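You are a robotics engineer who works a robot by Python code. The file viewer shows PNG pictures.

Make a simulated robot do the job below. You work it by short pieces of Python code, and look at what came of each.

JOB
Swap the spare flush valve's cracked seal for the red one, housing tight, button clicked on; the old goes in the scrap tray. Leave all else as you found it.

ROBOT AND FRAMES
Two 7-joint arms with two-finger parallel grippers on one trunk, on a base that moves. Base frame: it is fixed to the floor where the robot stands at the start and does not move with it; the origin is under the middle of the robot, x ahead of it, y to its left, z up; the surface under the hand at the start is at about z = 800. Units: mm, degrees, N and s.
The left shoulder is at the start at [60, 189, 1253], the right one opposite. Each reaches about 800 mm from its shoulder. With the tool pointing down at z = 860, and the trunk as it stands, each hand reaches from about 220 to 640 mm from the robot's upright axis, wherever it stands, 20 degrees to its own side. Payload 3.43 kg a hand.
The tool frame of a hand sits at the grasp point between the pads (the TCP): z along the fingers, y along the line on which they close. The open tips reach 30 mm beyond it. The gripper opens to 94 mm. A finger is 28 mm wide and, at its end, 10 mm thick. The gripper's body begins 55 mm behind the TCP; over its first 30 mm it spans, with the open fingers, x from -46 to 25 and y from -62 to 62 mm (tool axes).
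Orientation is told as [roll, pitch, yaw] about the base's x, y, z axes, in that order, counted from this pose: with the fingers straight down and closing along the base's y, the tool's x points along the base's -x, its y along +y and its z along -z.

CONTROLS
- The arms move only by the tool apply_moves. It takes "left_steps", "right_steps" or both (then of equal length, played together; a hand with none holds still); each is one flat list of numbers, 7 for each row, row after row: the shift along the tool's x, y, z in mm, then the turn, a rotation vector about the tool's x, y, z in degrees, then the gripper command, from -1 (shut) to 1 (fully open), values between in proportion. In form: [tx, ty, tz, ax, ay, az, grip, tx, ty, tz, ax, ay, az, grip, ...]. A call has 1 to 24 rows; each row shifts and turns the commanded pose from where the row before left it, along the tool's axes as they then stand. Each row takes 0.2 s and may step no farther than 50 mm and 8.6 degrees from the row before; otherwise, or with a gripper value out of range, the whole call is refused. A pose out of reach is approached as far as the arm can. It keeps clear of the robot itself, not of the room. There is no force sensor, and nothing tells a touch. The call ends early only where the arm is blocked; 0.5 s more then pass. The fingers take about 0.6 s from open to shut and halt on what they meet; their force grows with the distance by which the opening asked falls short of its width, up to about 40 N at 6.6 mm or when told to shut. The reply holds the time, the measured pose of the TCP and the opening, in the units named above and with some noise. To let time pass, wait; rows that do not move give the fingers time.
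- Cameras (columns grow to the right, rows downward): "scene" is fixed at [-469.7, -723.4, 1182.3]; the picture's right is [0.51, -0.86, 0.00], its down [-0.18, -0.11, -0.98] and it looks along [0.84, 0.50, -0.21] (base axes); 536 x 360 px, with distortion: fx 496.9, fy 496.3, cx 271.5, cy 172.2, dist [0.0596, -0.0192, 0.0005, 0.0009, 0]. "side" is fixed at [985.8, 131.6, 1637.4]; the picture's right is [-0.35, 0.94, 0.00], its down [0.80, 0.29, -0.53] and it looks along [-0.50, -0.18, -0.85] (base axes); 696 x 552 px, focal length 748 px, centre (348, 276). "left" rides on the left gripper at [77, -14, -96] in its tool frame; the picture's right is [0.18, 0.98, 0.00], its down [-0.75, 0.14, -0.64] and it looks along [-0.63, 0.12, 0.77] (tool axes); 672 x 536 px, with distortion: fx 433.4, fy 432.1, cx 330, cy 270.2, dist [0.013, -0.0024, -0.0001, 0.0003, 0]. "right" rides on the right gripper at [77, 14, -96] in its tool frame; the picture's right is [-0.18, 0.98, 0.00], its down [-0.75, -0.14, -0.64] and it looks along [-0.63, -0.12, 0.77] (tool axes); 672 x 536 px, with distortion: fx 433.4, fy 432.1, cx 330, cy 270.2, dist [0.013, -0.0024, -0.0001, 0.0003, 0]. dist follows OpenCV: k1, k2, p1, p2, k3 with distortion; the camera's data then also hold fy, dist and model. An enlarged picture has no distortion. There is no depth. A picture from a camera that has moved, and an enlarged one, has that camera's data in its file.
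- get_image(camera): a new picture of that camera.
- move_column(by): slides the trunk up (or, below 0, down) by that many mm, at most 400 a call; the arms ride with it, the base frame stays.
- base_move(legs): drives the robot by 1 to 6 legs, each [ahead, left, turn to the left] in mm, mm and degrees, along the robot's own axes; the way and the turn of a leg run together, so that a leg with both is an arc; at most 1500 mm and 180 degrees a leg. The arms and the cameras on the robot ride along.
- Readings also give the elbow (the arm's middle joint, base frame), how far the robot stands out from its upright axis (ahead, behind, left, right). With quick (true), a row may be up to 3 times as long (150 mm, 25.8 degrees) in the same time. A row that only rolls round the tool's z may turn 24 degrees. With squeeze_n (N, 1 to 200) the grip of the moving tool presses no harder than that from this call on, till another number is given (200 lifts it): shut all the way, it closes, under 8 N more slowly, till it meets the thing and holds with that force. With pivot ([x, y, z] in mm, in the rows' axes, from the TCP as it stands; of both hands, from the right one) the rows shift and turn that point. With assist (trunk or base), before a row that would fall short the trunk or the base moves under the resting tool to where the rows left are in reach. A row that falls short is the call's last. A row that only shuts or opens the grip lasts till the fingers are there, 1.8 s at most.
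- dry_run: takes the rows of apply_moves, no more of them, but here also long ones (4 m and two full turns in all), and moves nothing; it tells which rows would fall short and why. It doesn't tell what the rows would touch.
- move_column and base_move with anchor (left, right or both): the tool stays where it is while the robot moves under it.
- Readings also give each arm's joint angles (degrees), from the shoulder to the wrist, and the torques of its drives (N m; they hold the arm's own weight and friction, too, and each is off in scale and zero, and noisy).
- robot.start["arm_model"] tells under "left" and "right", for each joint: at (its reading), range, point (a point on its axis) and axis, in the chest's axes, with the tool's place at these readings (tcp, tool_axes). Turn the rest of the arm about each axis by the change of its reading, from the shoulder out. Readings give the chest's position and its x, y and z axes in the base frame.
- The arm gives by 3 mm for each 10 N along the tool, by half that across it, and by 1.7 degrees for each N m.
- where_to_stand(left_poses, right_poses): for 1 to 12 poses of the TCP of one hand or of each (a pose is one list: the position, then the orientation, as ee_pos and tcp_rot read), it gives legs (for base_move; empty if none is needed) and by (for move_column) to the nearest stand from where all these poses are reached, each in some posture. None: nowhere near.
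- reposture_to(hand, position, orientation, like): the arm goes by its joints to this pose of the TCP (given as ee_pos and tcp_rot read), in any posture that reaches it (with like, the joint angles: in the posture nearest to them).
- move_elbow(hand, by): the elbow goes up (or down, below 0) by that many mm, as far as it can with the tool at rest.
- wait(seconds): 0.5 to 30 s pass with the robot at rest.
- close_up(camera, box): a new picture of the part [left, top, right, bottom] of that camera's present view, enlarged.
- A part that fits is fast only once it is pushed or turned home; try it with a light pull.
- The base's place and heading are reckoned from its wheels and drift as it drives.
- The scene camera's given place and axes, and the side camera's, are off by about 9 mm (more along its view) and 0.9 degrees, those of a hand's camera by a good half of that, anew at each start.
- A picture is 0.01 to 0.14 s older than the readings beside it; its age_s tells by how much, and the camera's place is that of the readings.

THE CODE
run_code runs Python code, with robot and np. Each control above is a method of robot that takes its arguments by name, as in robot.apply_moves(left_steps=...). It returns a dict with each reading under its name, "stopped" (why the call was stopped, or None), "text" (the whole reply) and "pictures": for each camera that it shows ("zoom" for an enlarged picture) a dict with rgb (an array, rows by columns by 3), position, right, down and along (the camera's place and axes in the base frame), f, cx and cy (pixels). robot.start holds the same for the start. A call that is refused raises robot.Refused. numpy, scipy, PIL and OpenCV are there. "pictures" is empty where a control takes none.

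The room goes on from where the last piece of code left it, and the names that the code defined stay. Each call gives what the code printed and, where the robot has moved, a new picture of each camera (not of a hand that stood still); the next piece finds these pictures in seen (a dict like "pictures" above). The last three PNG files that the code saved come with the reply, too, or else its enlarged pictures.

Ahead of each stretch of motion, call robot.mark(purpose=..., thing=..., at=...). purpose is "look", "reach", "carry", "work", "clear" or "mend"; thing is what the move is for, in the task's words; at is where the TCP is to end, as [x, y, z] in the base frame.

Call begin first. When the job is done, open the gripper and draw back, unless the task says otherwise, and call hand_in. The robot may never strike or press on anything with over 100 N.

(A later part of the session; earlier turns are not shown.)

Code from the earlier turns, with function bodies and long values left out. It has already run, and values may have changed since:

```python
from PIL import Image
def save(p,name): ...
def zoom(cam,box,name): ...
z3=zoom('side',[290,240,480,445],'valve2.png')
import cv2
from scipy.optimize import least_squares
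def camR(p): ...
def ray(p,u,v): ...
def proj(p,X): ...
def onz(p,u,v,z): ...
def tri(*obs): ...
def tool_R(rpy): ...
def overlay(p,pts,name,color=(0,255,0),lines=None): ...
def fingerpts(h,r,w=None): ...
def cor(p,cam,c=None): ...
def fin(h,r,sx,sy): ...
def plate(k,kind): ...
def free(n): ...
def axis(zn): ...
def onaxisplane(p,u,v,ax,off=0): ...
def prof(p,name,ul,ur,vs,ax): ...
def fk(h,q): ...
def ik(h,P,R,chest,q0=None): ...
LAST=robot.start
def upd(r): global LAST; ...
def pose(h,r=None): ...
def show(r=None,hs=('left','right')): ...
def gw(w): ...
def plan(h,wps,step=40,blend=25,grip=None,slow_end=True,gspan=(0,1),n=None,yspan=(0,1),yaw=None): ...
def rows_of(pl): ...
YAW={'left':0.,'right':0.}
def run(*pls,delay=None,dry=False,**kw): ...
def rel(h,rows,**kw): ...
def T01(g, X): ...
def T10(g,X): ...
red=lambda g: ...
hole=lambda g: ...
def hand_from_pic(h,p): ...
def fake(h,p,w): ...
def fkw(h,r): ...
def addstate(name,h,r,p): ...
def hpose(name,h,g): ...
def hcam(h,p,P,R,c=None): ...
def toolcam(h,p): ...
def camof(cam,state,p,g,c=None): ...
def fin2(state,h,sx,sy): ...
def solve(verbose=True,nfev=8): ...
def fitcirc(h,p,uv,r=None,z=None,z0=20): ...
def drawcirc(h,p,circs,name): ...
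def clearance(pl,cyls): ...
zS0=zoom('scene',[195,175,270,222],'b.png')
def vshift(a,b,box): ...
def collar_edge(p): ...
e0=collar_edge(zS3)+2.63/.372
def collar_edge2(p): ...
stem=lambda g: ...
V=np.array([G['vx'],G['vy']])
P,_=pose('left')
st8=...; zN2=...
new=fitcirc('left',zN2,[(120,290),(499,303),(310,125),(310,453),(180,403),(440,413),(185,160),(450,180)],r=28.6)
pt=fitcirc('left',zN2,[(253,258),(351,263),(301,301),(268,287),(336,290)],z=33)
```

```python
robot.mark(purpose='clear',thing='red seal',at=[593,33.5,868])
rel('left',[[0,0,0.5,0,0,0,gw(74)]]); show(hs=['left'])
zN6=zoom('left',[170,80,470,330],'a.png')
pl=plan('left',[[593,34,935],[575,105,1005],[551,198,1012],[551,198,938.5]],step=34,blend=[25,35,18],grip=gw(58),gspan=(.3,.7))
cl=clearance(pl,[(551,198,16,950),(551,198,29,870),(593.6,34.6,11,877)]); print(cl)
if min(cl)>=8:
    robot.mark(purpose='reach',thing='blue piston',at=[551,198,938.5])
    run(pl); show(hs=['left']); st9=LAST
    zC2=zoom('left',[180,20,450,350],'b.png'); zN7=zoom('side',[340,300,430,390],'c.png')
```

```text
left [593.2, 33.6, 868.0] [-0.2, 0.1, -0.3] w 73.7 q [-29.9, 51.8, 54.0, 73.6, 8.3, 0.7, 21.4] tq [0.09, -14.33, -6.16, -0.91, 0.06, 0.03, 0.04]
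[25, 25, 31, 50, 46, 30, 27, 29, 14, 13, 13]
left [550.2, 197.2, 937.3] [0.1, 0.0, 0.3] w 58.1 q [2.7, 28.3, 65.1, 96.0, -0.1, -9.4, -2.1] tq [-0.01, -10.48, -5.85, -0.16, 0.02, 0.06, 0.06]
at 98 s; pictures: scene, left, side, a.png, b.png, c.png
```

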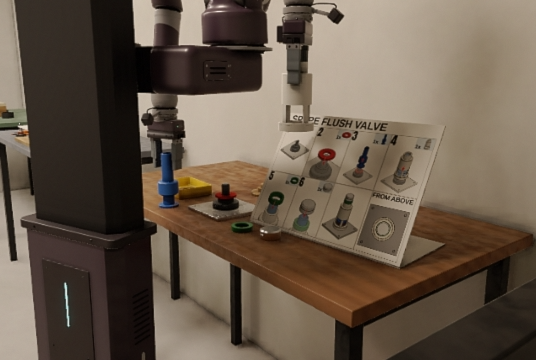

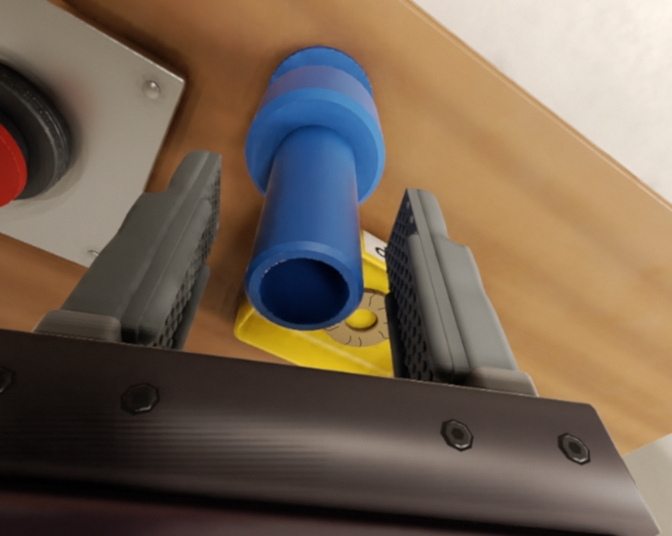

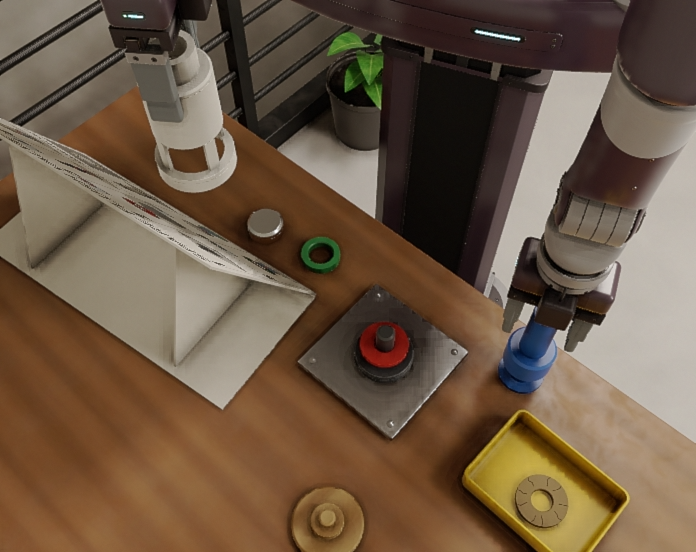

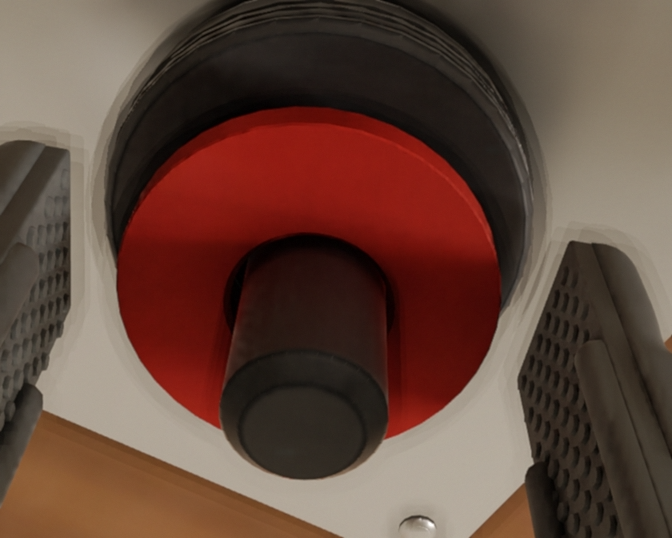

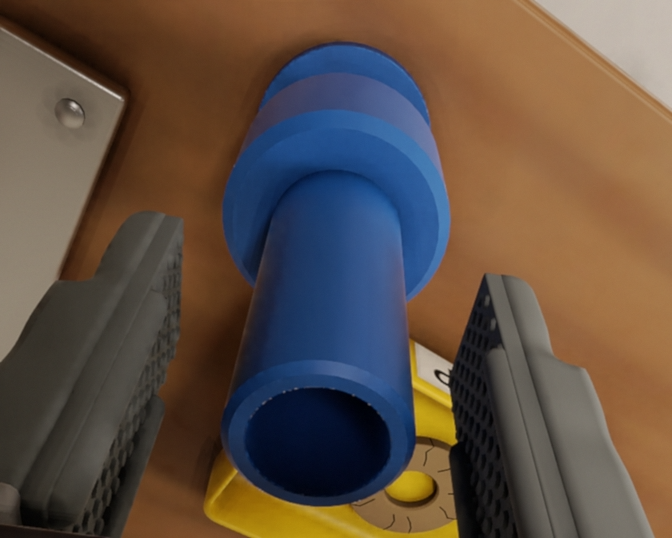

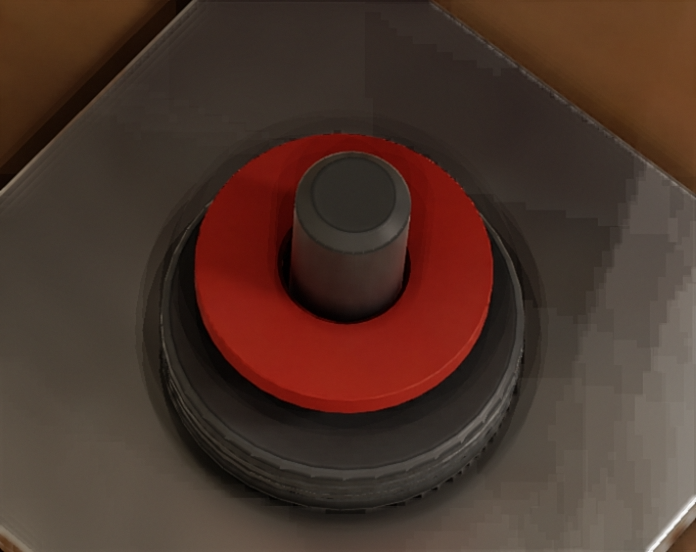

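```python
rel('left',[[0,0,0,0,0,0,-1]],squeeze_n=200); show(hs=['left'])
zC3=zoom('left',[180,20,450,350],'a.png')
P,_=pose('left')
robot.mark(purpose='carry',thing='blue piston',at=[593,34.2,985])
run(plan('left',[[P[0],P[1],1005],[580,85,1045],[593,34.2,1045],[593,34.2,1022]],step=28,blend=[35,25,12])); show(hs=['left']); st10=LAST
zC4=zoom('scene',[195,160,260,210],'b.png'); zC5=zoom('side',[340,285,430,390],'c.png'); zC6=zoom('left',[230,0,410,144],'d.png')
```

```text
left [549.8, 197.3, 937.6] [0.1, 0.1, 0.3] w 30.9 q [2.7, 28.2, 65.1, 96.1, -0.2, -9.3, -2.1] tq [0.02, -10.82, -5.67, -0.62, 0.07, 0.22, 0.05]
left [593.2, 34.4, 1021.9] [-0.2, 0.0, -0.1] w 30.9 q [-30.0, 25.9, 43.4, 101.9, 0.1, 8.6, 30.0] tq [0.33, -13.66, -6.69, -1.33, 0.12, 0.06, 0.04]
at 101 s; pictures: scene, left, side, b.png, c.png, d.png
```

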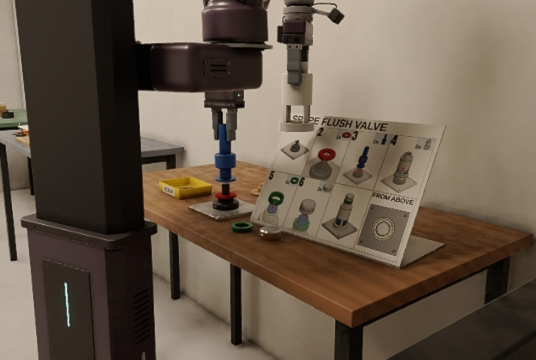

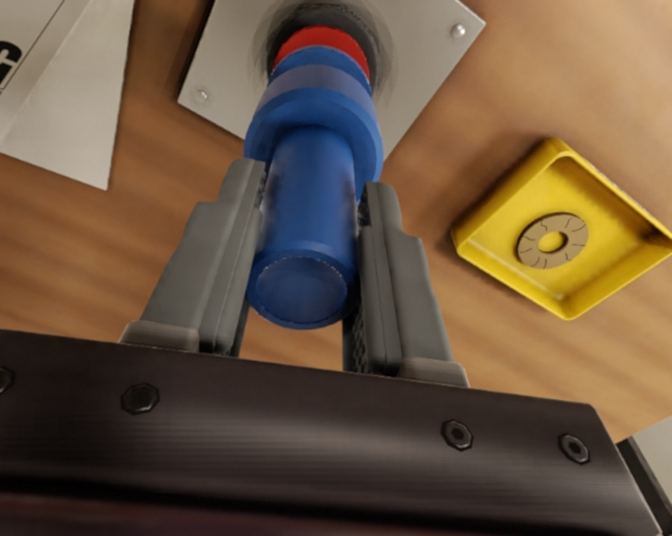

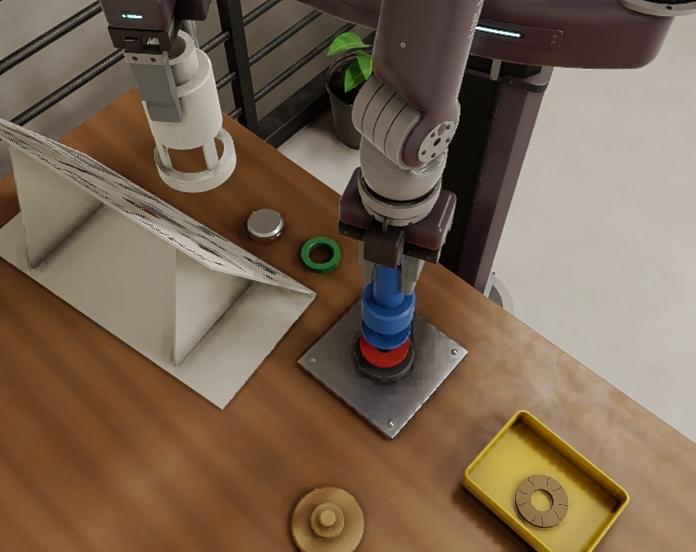

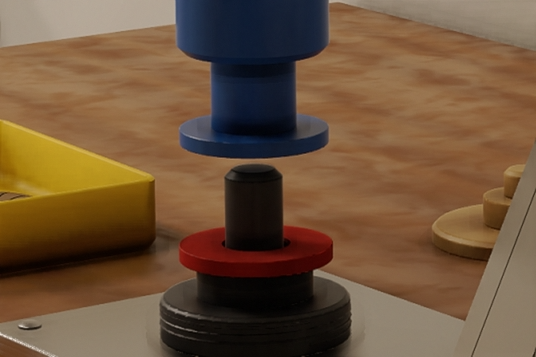

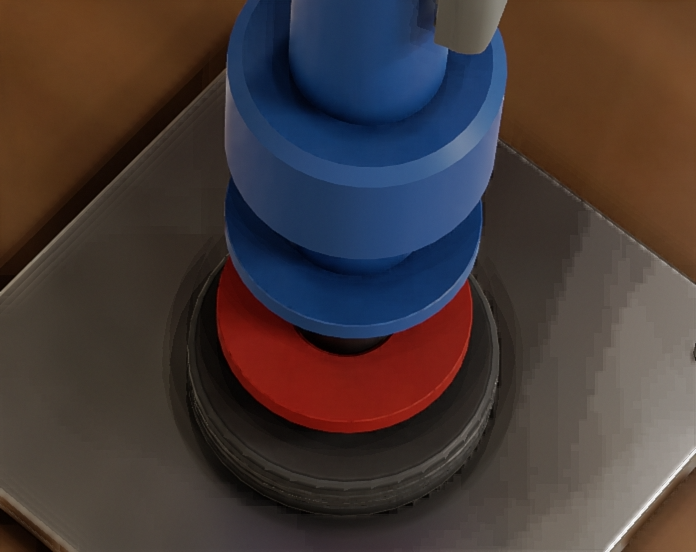

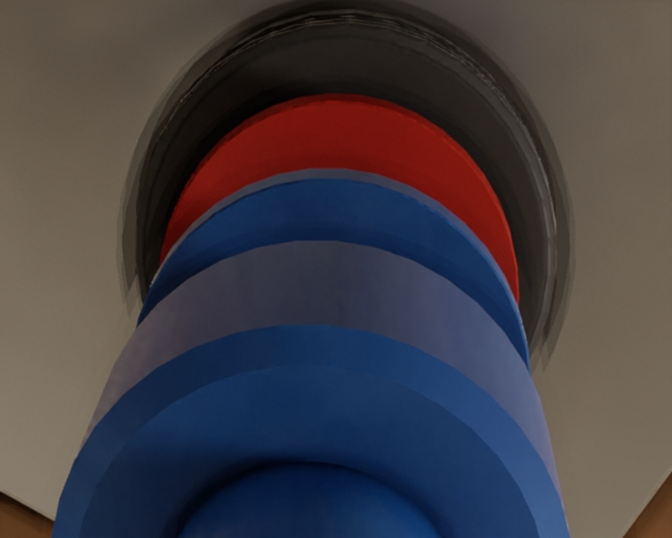

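```python
c4=cor(zC4,'scene'); c5=cor(zC5,'side')
prof(c4,'flange',179.5,329,[143,158],V); prof(c4,'post',224,283,[177],V); prof(c4,'red',179.5,333,[262,278],V)
def sidecirc(p,pts,z,r):
    X=np.array([onz(p,u,v,z)[:2] for u,v in pts]); o=least_squares(lambda c:np.linalg.norm(X-c,axis=1)-r,V); return o.x,np.round(o.fun,2)
zb=onaxisplane(c4,254,158,V,28.3)[1]; zr_=onaxisplane(c4,256,278,V,29)[1]
print('flange',sidecirc(c5,[(352,339)],zb,28.3)[0],onz(c5,352,339,zb),'red',onz(c5,345,433,zr_))
print('lat flange',[onaxisplane(c5,u,215,V)[0] for u in(224,483)],'lat red',[onaxisplane(c5,u,305,V)[0] for u in(217,472)],'boss',[onaxisplane(c5,u,375,V)[0] for u in(187,500)])
```

```text
flange D 55.8 off 0.6 z front [np.float64(891.3), np.float64(885.6)]
post D 22.1 off 0.0 z front [np.float64(874.5)]
red D 57.7 off 0.6 z front [np.float64(846.5), np.float64(840.4)]
flange [593.24  34.47] [620.25  42.92 885.72] red [620.99  43.62 840.41]
lat flange [np.float64(-28.71717833188996), np.float64(27.100352482387635)] lat red [np.float64(-29.606635706001708), np.float64(27.711939552668486)] boss [np.float64(-36.16571000303019), np.float64(36.57128302564766)]
at 101 s; pictures: none, as the robot has not moved
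```

```python
rel('left',[[0,0.5,3,0,0,0,-1],[0,0,4,0,0,0,-1],[0,0,5,0,0,0,-1],[0,0,8,0,0,0,-1],[0,0,9,0,0,0,-1],[0,0,6,0,0,0,-1],[0,0,3,0,0,0,-1],[0,0,1.3,0,0,0,-1]]); show(hs=['left'])
zC7=zoom('scene',[195,170,260,215],'b.png')
```

```text
left [592.7, 34.4, 983.6] [-0.1, 0.0, -0.1] w 30.9 q [-29.8, 32.8, 45.4, 97.1, 0.3, 4.6, 29.5] tq [0.19, -13.18, -6.48, -1.44, 0.04, -0.01, 0.12]
at 103 s; pictures: scene, left, side, b.png
```

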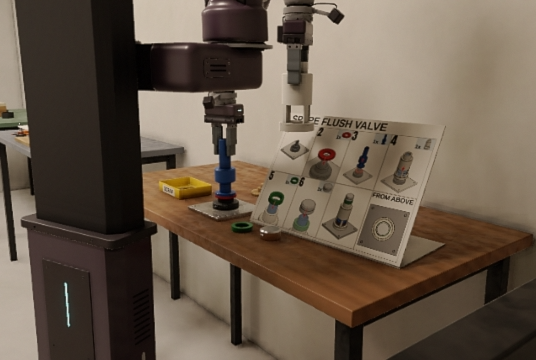

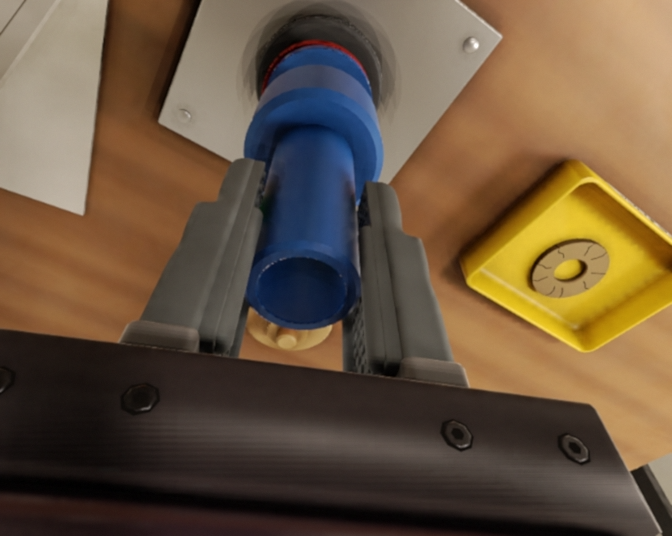

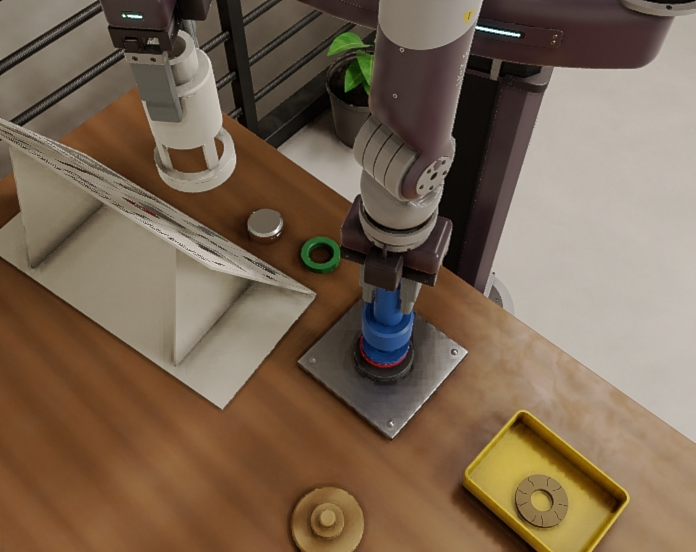

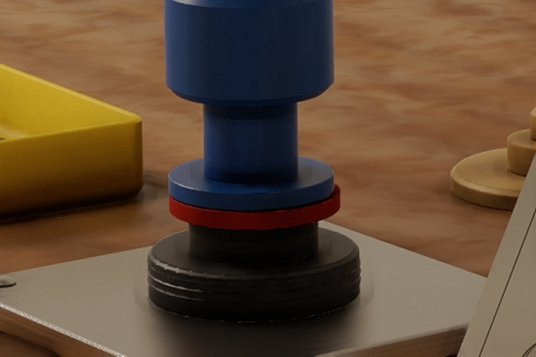

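```python
robot.mark(purpose='clear',thing='blue piston',at=[620,290,1060])
rel('left',[[0,0,0.5,0,0,0,gw(58)]])
run(plan('left',[[593,34.5,1050],[620,290,1060]],step=40,blend=18,grip=1.,gspan=(.35,.9))); show(hs=['left'])
zQ0=zoom('scene',[185,130,275,222],'a.png')
pr=plan('right',[[593.4,34.2,1172],[593.4,34.2,1068]],step=26,blend=18,yaw=204,yspan=(0,.9))
t=robot.dry_run(right_steps=[float(x) for r in rows_of(pr) for x in r])['text']; print(t,[np.round(p[0]).tolist() for p in pr['poses']])
if 'every row' in t and not LAST['stopped']:
    robot.mark(purpose='carry',thing='housing',at=[593.4,34.2,954])
    run(pr); show(hs=['right'])
    zQ1=zoom('scene',[190,130,265,200],'b.png'); zQ2=zoom('side',[335,260,445,390],'c.png')
```

```text
left [620.8, 291.1, 1060.4] [-0.3, -0.2, -0.3] w 94.1 q [19.6, 20.0, 40.8, 105.1, 0.9, 13.8, -20.6] tq [0.15, -12.21, -6.71, -2.09, 0.05, 0.05, -0.01]
every row is in reach [[558.0, -183.0, 1175.0], [561.0, -162.0, 1175.0], [565.0, -140.0, 1174.0], [568.0, -118.0, 1174.0], [572.0, -96.0, 1174.0], [576.0, -75.0, 1174.0], [579.0, -53.0, 1173.0], [583.0, -31.0, 1173.0], [586.0, -9.0, 1173.0], [590.0, 13.0, 1172.0], [593.0, 32.0, 1165.0], [593.0, 34.0, 1143.0], [593.0, 34.0, 1121.0], [593.0, 34.0, 1099.0], [593.0, 34.0, 1077.0], [593.0, 34.0, 1068.0]]
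right [593.5, 34.7, 1066.0] [0.1, -0.2, -156.0] w 68.6 q [-40.2, 28.3, 30.0, 103.2, -0.1, 18.7, -163.9] tq [-0.77, -10.42, -8.93, -2.58, -0.12, 0.01, 0.09]
at 110 s; pictures: scene, right, left, side, a.png, b.png, c.png
```

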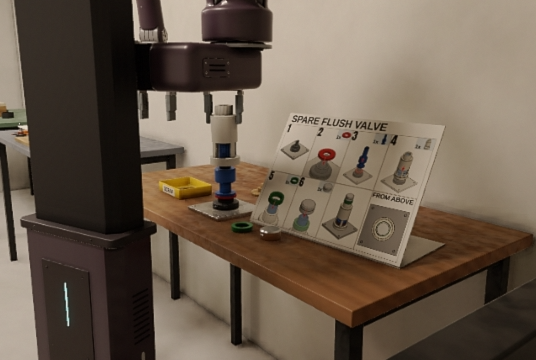

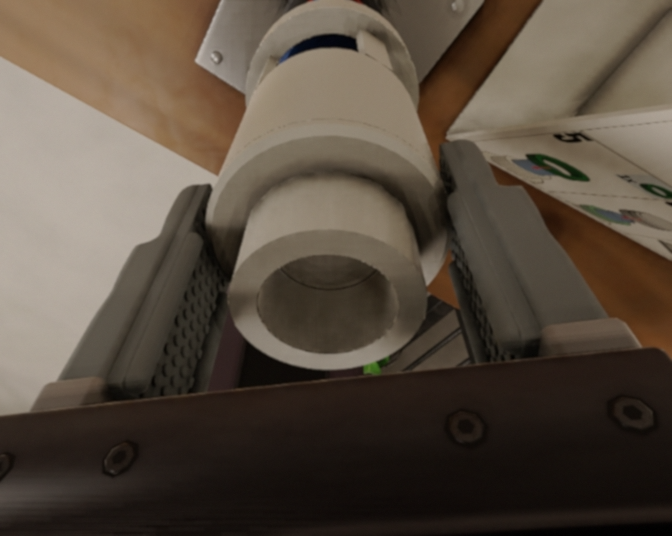

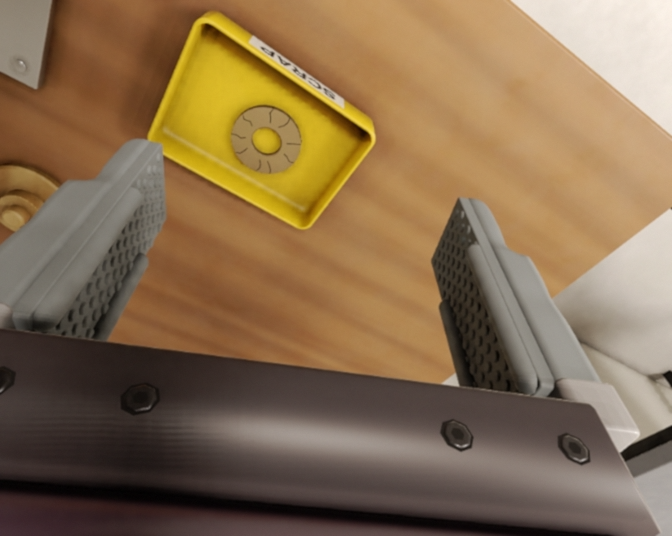

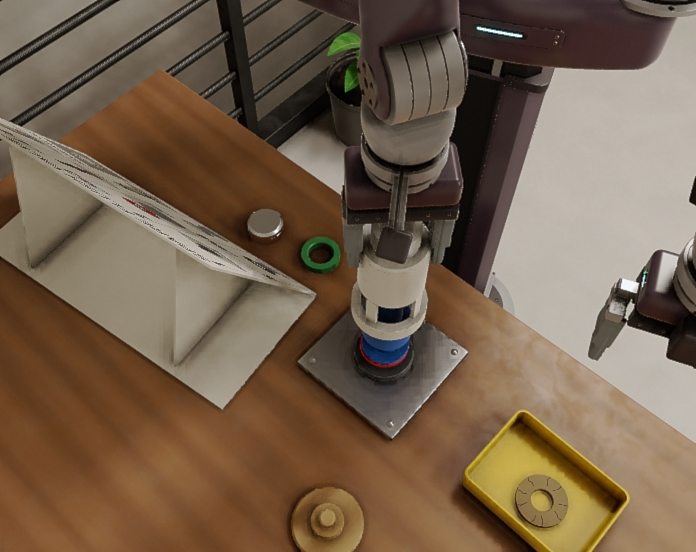

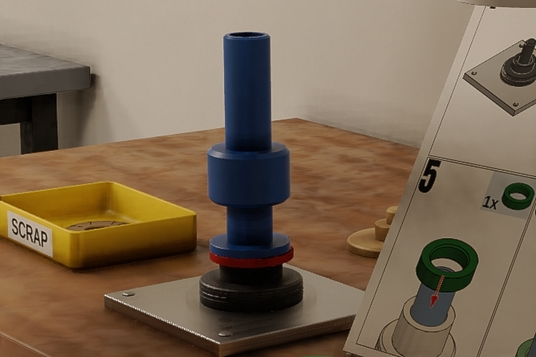

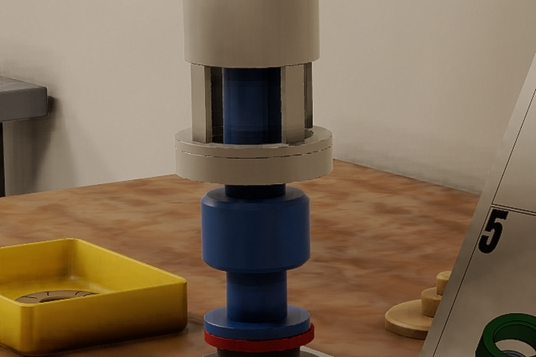

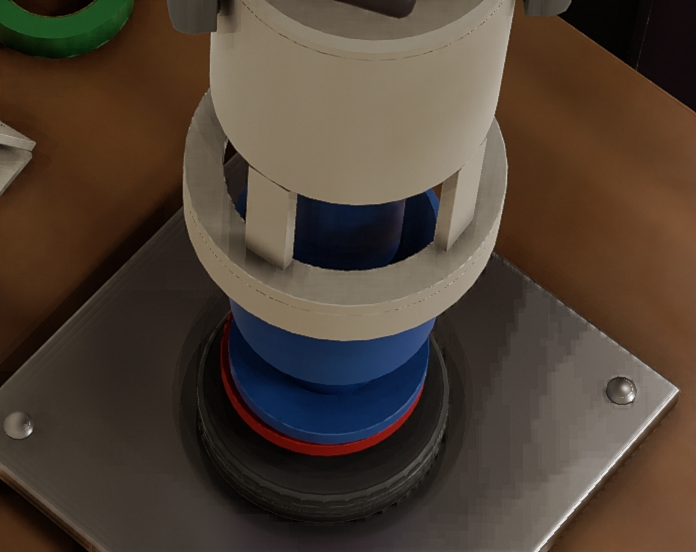

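```python
c4=cor(zQ1,'scene'); c5=cor(zQ2,'side')
prof(c4,'collar',175,333,[157,185],V); prof(c4,'body',183,320,[40,68],V); prof(c4,'float',201,310,[225],V); prof(c4,'red',204,315,[335],V)
zb=onaxisplane(c4,254,185,V,40.7)[1]
X=onz(c5,343,340,zb); n=np.array(c5['position'][:2])-V; n/=np.linalg.norm(n); print('collar radial off',(X[:2]-V)@n-40.7,'lat',[onaxisplane(c5,u,185,V)[0] for u in(183,508)])
c6=cor(zoom('side',[290,240,480,445],'x.png'),'side'); X=onz(cor(z3,'side'),346,393,812.4); print('ref seated',(X[:2]-V)@n-40.7,[onaxisplane(cor(z3,'side'),u,300,V)[0] for u in(255,438)])
```

```text
collar D 81.8 off -0.6 z front [np.float64(945.1), np.float64(930.7)]
body D 70.2 off -1.0 z front [np.float64(1003.7), np.float64(989.5)]
float D 56.7 off -0.5 z front [np.float64(907.4)]
red D 58.3 off 0.6 z front [np.float64(849.5)]
collar radial off -1.9019363803731935 lat [np.float64(-40.81986962449018), np.float64(41.426284607637726)]
ref seated -0.8224833781437368 [np.float64(-41.0781170502174), np.float64(40.89830505046757)]
at 110 s; pictures: x.png
```

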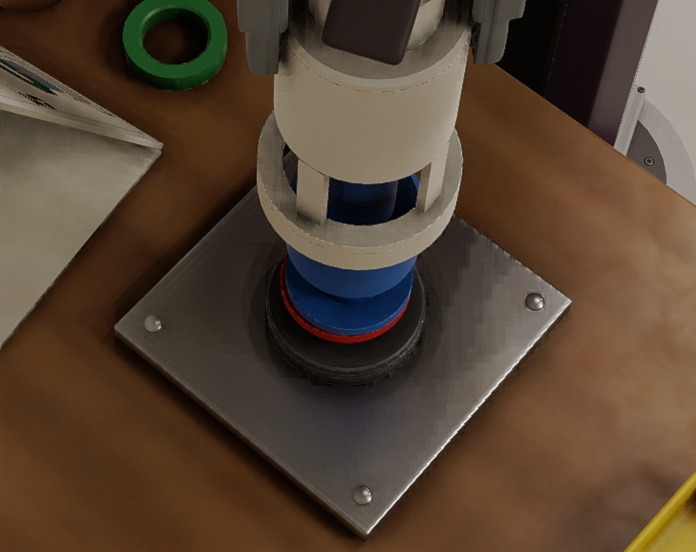

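```python
P,_=pose('right'); T=P+[0.9,-0.3,0]
run(plan('right',[[T[0],T[1],1058],[T[0],T[1],962]],step=9,blend=3)); show(hs=['right'])
zQ3=zoom('scene',[195,175,270,222],'b.png'); zQ4=zoom('scene',[195,125,260,175],'c.png'); zQ5=zoom('right',[150,0,520,296],'d.png')
print('rise',(e0-collar_edge2(zQ3))*.372)
```

```text
right [593.0, 34.0, 963.4] [0.1, 0.2, -156.0] w 68.6 q [-40.1, 44.8, 34.6, 92.6, -0.8, 7.8, -163.2] tq [-0.91, -12.06, -8.11, -1.21, -0.25, 0.02, 0.15]
rise 14.20676171373005
at 113 s; pictures: scene, right, side, b.png, c.png, d.png
```

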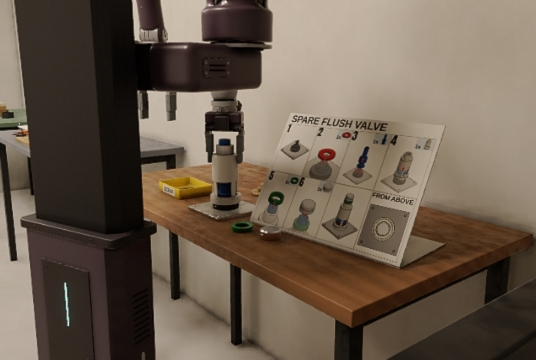

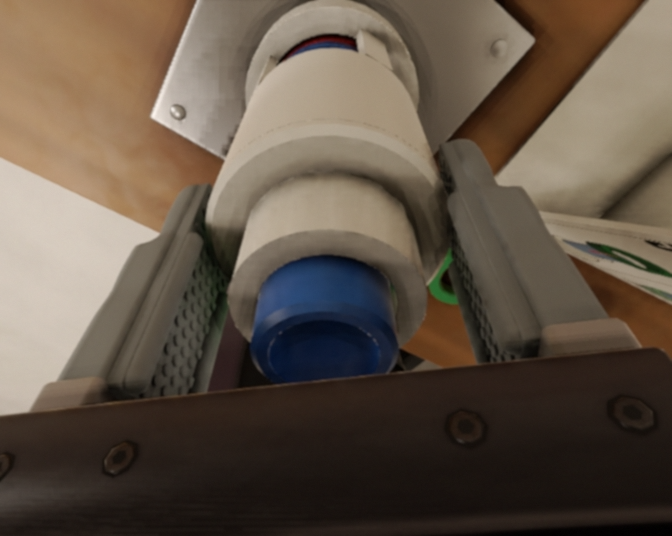

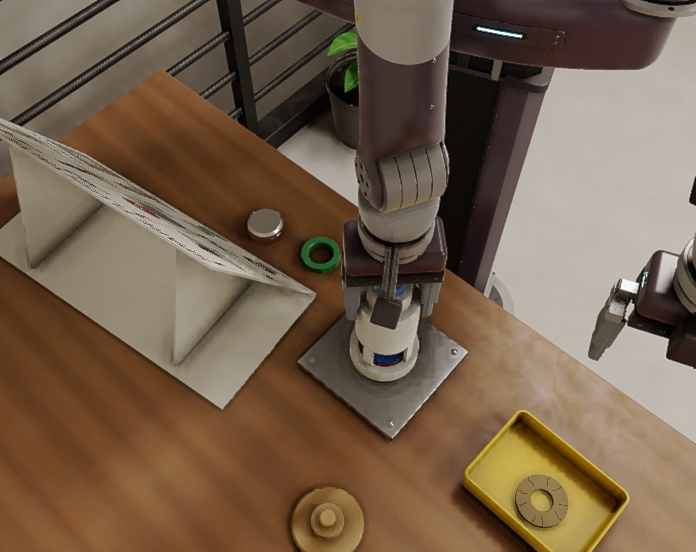

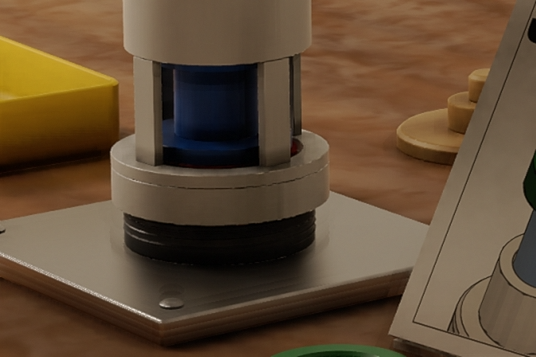

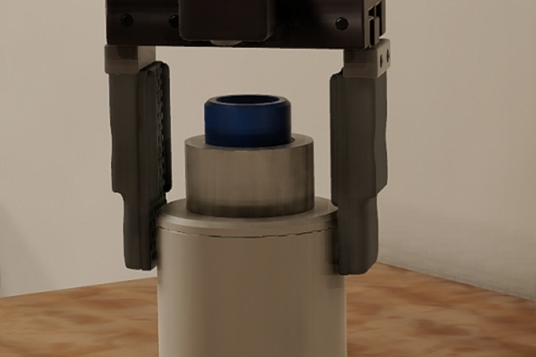

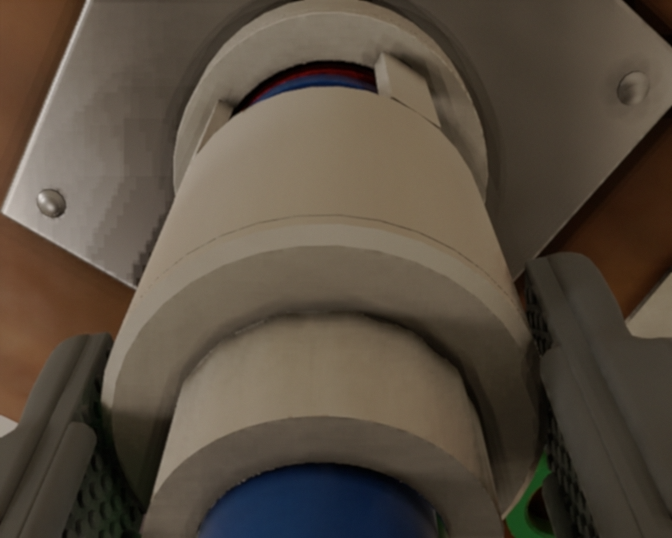

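```python
rel('right',[[0,0,d,0,0,0,-1] for d in(3,3,2.5,2)]); show(hs=['right'])
zQ6=zoom('scene',[195,175,270,222],'b.png'); print('rise',(e0-collar_edge2(zQ6))*.372)
```

```text
right [594.7, 34.2, 953.9] [0.0, 0.1, -156.0] w 68.6 q [-40.1, 46.5, 34.6, 91.2, -0.3, 7.5, -163.8] tq [-1.41, -10.61, -6.74, -1.19, 0.17, -0.27, -0.11]
rise 5.886446872737706
at 114 s; pictures: scene, right, side, b.png
```

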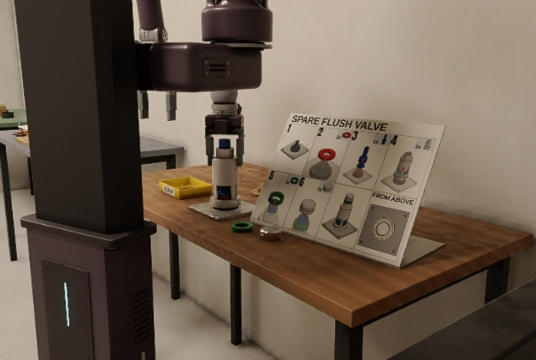

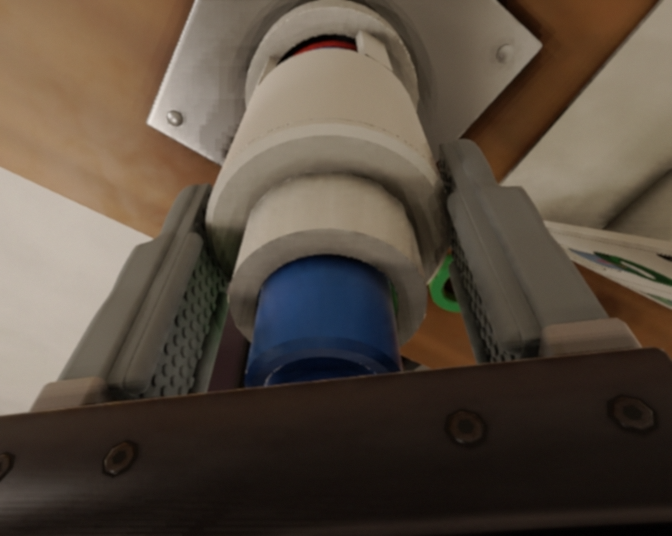

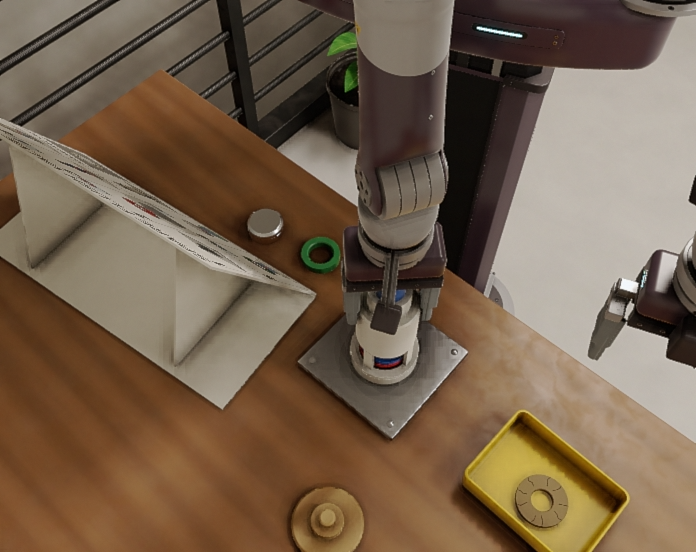

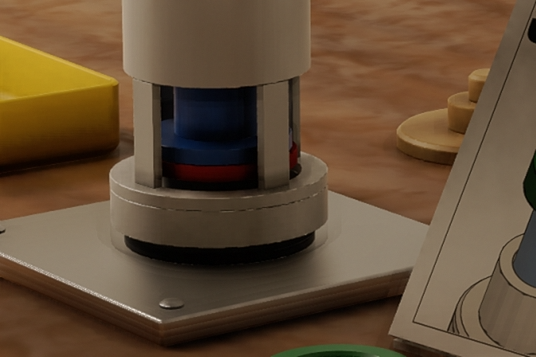

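```python
robot.mark(purpose='work',thing='housing',at=[593.4,34.3,948])
def rise_now(name='b.png'):
    z=zoom('scene',[195,175,270,222],name); return round(float((e0-collar_edge2(z))*.372),2)
rel('right',[[0,0,0.08,0,0,a_,-1] for a_ in [4]+[8.5]*17]); tin=148.5; r1=rise_now(); print(tin,r1); show(hs=['right'])
if r1<5.2 and not LAST['stopped']:
    rel('right',[[0,0,0.071,0,0,a_,-1] for a_ in [8.5]*21+[3]]); tin+=181.5; print(tin,rise_now()); show(hs=['right'])
```

```text
148.5 4.75
right [593.2, 34.1, 952.5] [-0.1, 0.3, 55.7] w 68.7 q [-40.2, 45.7, 36.6, 89.7, -1.1, 8.1, -14.6] tq [-0.85, -10.99, -8.32, -3.07, -0.3, -0.81, 0.21]
330.0 3.29
right [593.4, 34.1, 951.8] [-0.1, 0.1, -125.7] w 68.7 q [-39.9, 45.8, 37.2, 88.8, 1.1, 8.2, 164.3] tq [-0.41, -9.91, -7.19, -1.71, -0.37, -0.58, 0.23]
at 123 s; pictures: scene, right, side, b.png
```

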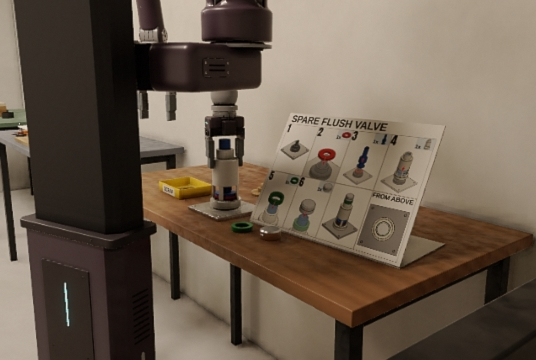

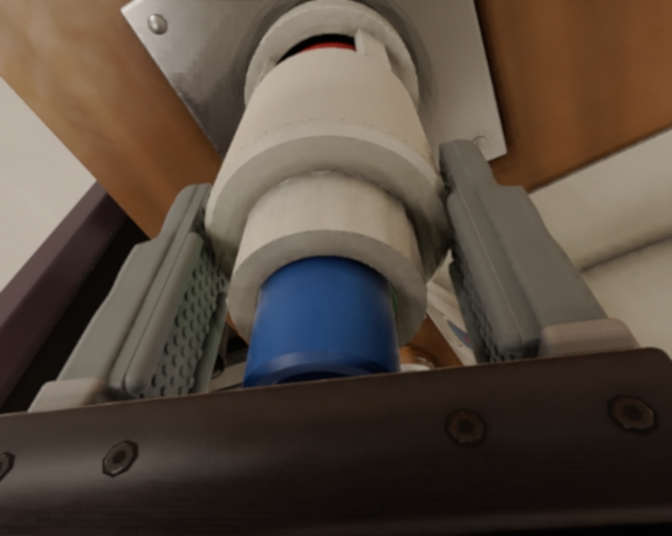

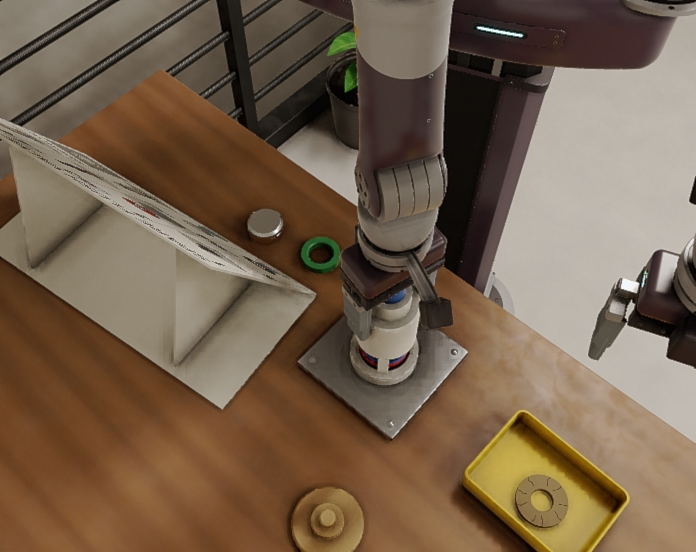

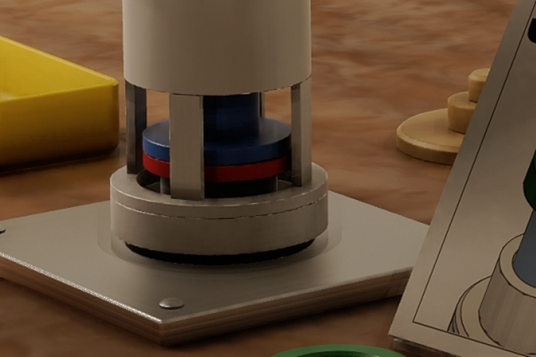

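```python
rel('right',[[0,0,-1.5,0,0,0,gw(86)]]+[[0,0,0,0,0,-330/14,gw(86)]]*14+[[0,0,0,0,0,0,-1]]); show(hs=['right'])
if not LAST['stopped']:
    rel('right',[[0,0,0.08,0,0,a_,-1] for a_ in [4]+[8.5]*23]); tin+=199.5
    rel('right',[[0,0,0.075,0,0,a_,-1] for a_ in [8.5]*13+[4]]); tin+=114.5; print(tin,rise_now()); show(hs=['right'])
```

```text
right [595.6, 35.6, 950.9] [-0.2, 0.1, -155.8] w 68.3 q [-40.0, 45.4, 38.2, 88.3, 0.2, 7.9, -164.5] tq [-0.85, -10.96, -7.93, -2.05, 0.01, -0.19, -0.05]
644.0 18.78
right [592.9, 34.9, 947.6] [0.0, -0.1, -109.9] w 68.3 q [-40.0, 46.3, 38.0, 87.8, 1.2, 7.9, 148.4] tq [0.2, -12.07, -7.86, -1.23, -0.44, -0.17, 0.22]
at 135 s; pictures: scene, right, side, b.png
```

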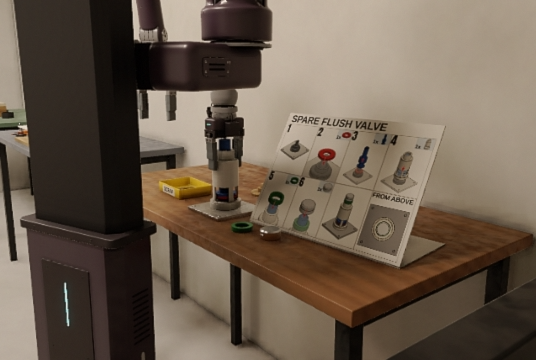

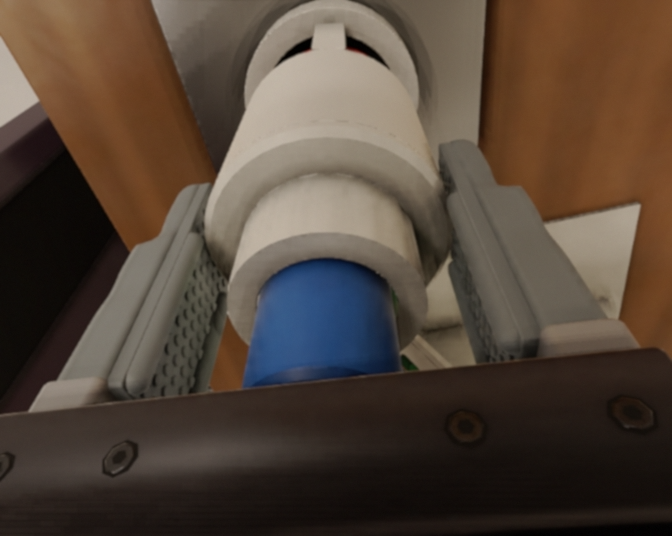

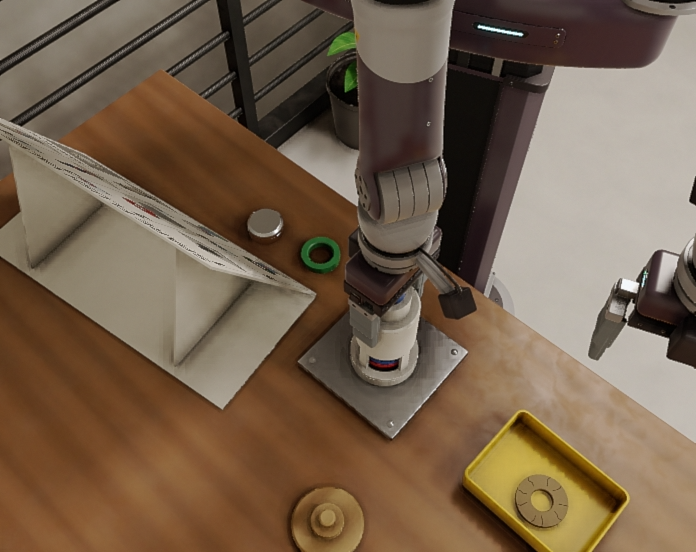

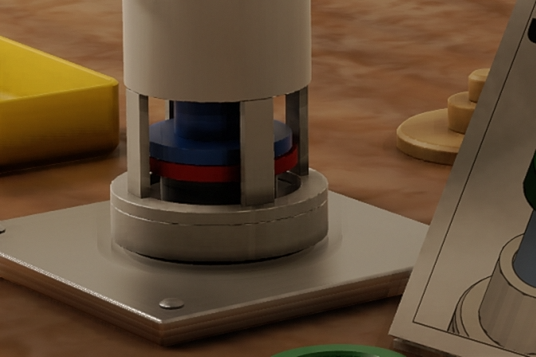

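```python
def rise2(name='b.png'):
    z=zoom('scene',[195,175,270,222],name); return round(float((e0-collar_edge(z))*.372),2),z
print('before',rise2()[0])
rel('right',[[0,0,-0.5,0,0,0,gw(86)]]+[[0,0,0,0,0,-200/9,gw(86)]]*9+[[0,0,0,0,0,0,-1]]); show(hs=['right'])
zT0=zoom('right',[230,0,430,160],'a.png')
rel('right',[[0,0,0.08,0,0,a_,-1] for a_ in [4]+[8]*6+[4]]); tin+=56; print(tin,rise2()[0],YAW['right']); show(hs=['right'])
for k in range(8):
    if abs(LAST['right_joint torques'][6])>0.7 or LAST['stopped']: break
    rel('right',[[0,0,0.03,0,0,3,-1]]*2); tin+=6; print(tin,rise2()[0],'cmd',YAW['right'],'yaw',LAST['right_tcp_rot'][2],'tq',LAST['right_joint torques'][6])
zT1=zoom('right',[230,0,430,160],'c.png')
Image.fromarray(np.hstack([zT0['rgb'],zT1['rgb']])).save('f.png')
```

```text
before 1.02
right [593.7, 33.9, 947.6] [0.0, 0.1, 89.9] w 68.2 q [-40.1, 45.4, 39.9, 86.5, -0.1, 8.1, -49.9] tq [-1.09, -12.62, -9.76, -2.83, 0.05, -0.6, -0.04]
700.0 14.19 34.0
right [593.5, 34.1, 947.2] [-0.1, 0.0, 34.4] w 68.1 q [-40.2, 45.5, 39.8, 86.4, -0.8, 8.2, 6.4] tq [-1.09, -13.42, -9.64, -2.6, 0.27, -0.75, -0.05]
706.0 14.14 cmd 28.0 yaw 28.3 tq 0.01
712.0 14.08 cmd 22.0 yaw 22.7 tq 0.12
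718.0 14.06 cmd 16.0 yaw 16.7 tq 0.5
724.0 14.05 cmd 10.0 yaw 12.7 tq 1.51
at 143 s; pictures: scene, right, side, b.png, c.png, f.png
```

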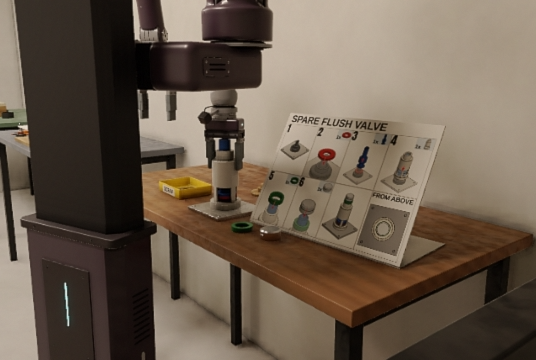

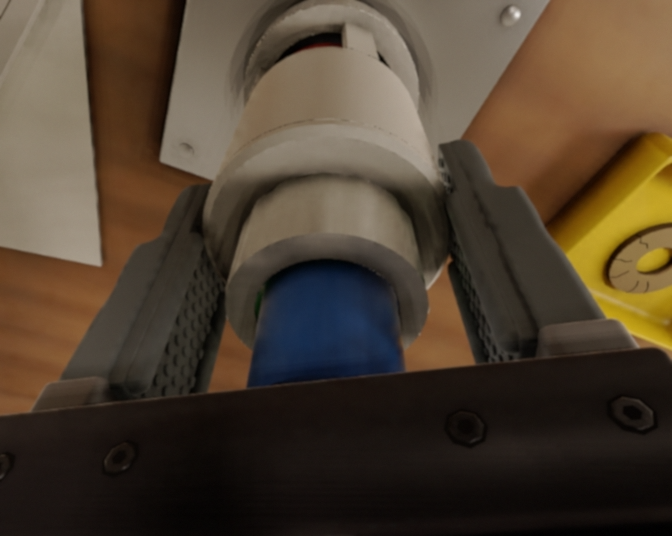

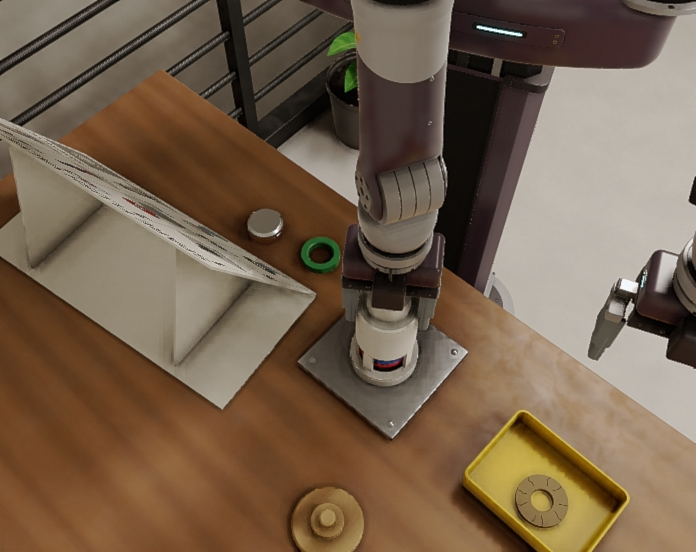

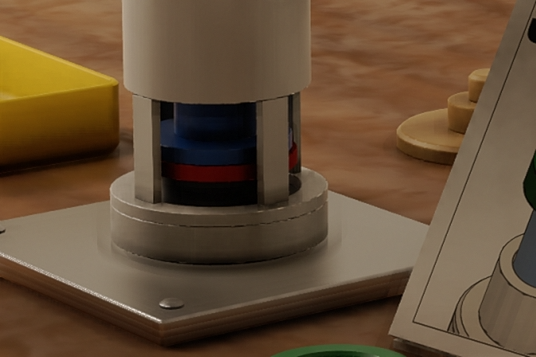

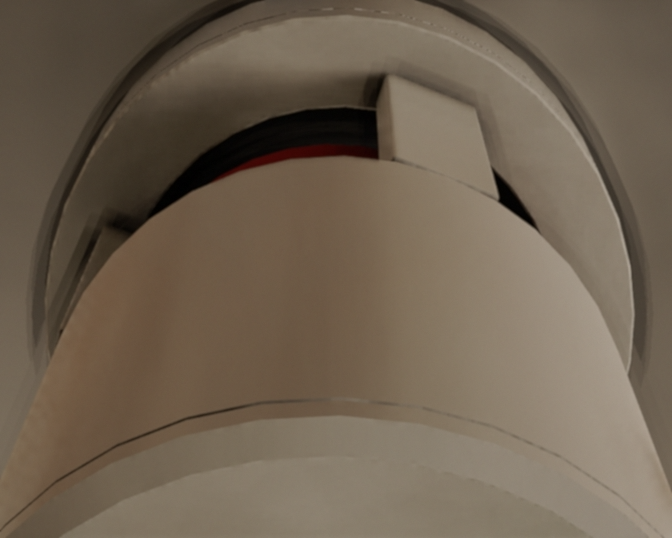

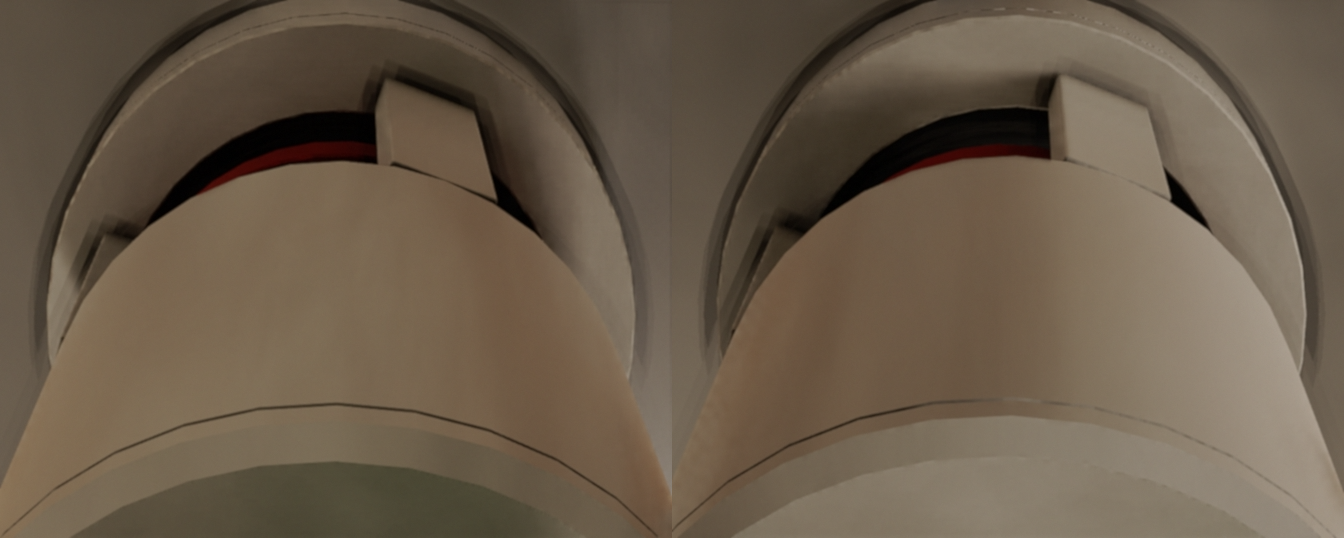

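```python
za=zoom('scene',[207,180,247,207],'a.png')
rel('right',[[0,0,0,0,0,1.5,-1]]*2); tin+=3; print(tin,'cmd',YAW['right'],'yaw',LAST['right_tcp_rot'][2],'tq',LAST['right_joint torques'][6],LAST['right_grip_width'])
zb_=zoom('scene',[207,180,247,207],'b.png'); zT2=zoom('right',[230,0,430,160],'c.png')
Image.fromarray(np.vstack([za['rgb'],zb_['rgb']])).save('e.png'); Image.fromarray(np.hstack([zT1['rgb'],zT2['rgb']])).save('f.png')
def prof_x(p): 
    g=cv2.cvtColor(p['rgb'],cv2.COLOR_RGB2GRAY).astype(float)[140:200].mean(0); d=np.abs(np.diff(g)); idx=np.argsort(-d)[:14]; return sorted(idx.tolist())
print(prof_x(za)); print(prof_x(zb_))
zn=zoom('scene',[195,175,270,222],'x.png'); print('height vs start',vshift(zS0,zn,(228,70,250,125)))
Image.fromarray(np.vstack([zS0['rgb'],zn['rgb']])).save('g.png')
```

```text
727.0 cmd 7.0 yaw 9.5 tq 1.2 68.4
[91, 92, 125, 126, 127, 318, 319, 320, 377, 378, 379, 384, 387, 400]
[91, 92, 125, 126, 127, 318, 319, 320, 377, 378, 379, 384, 387, 400]
height vs start -0.0
at 144 s; pictures: scene, right, side, f.png, x.png, g.png
```

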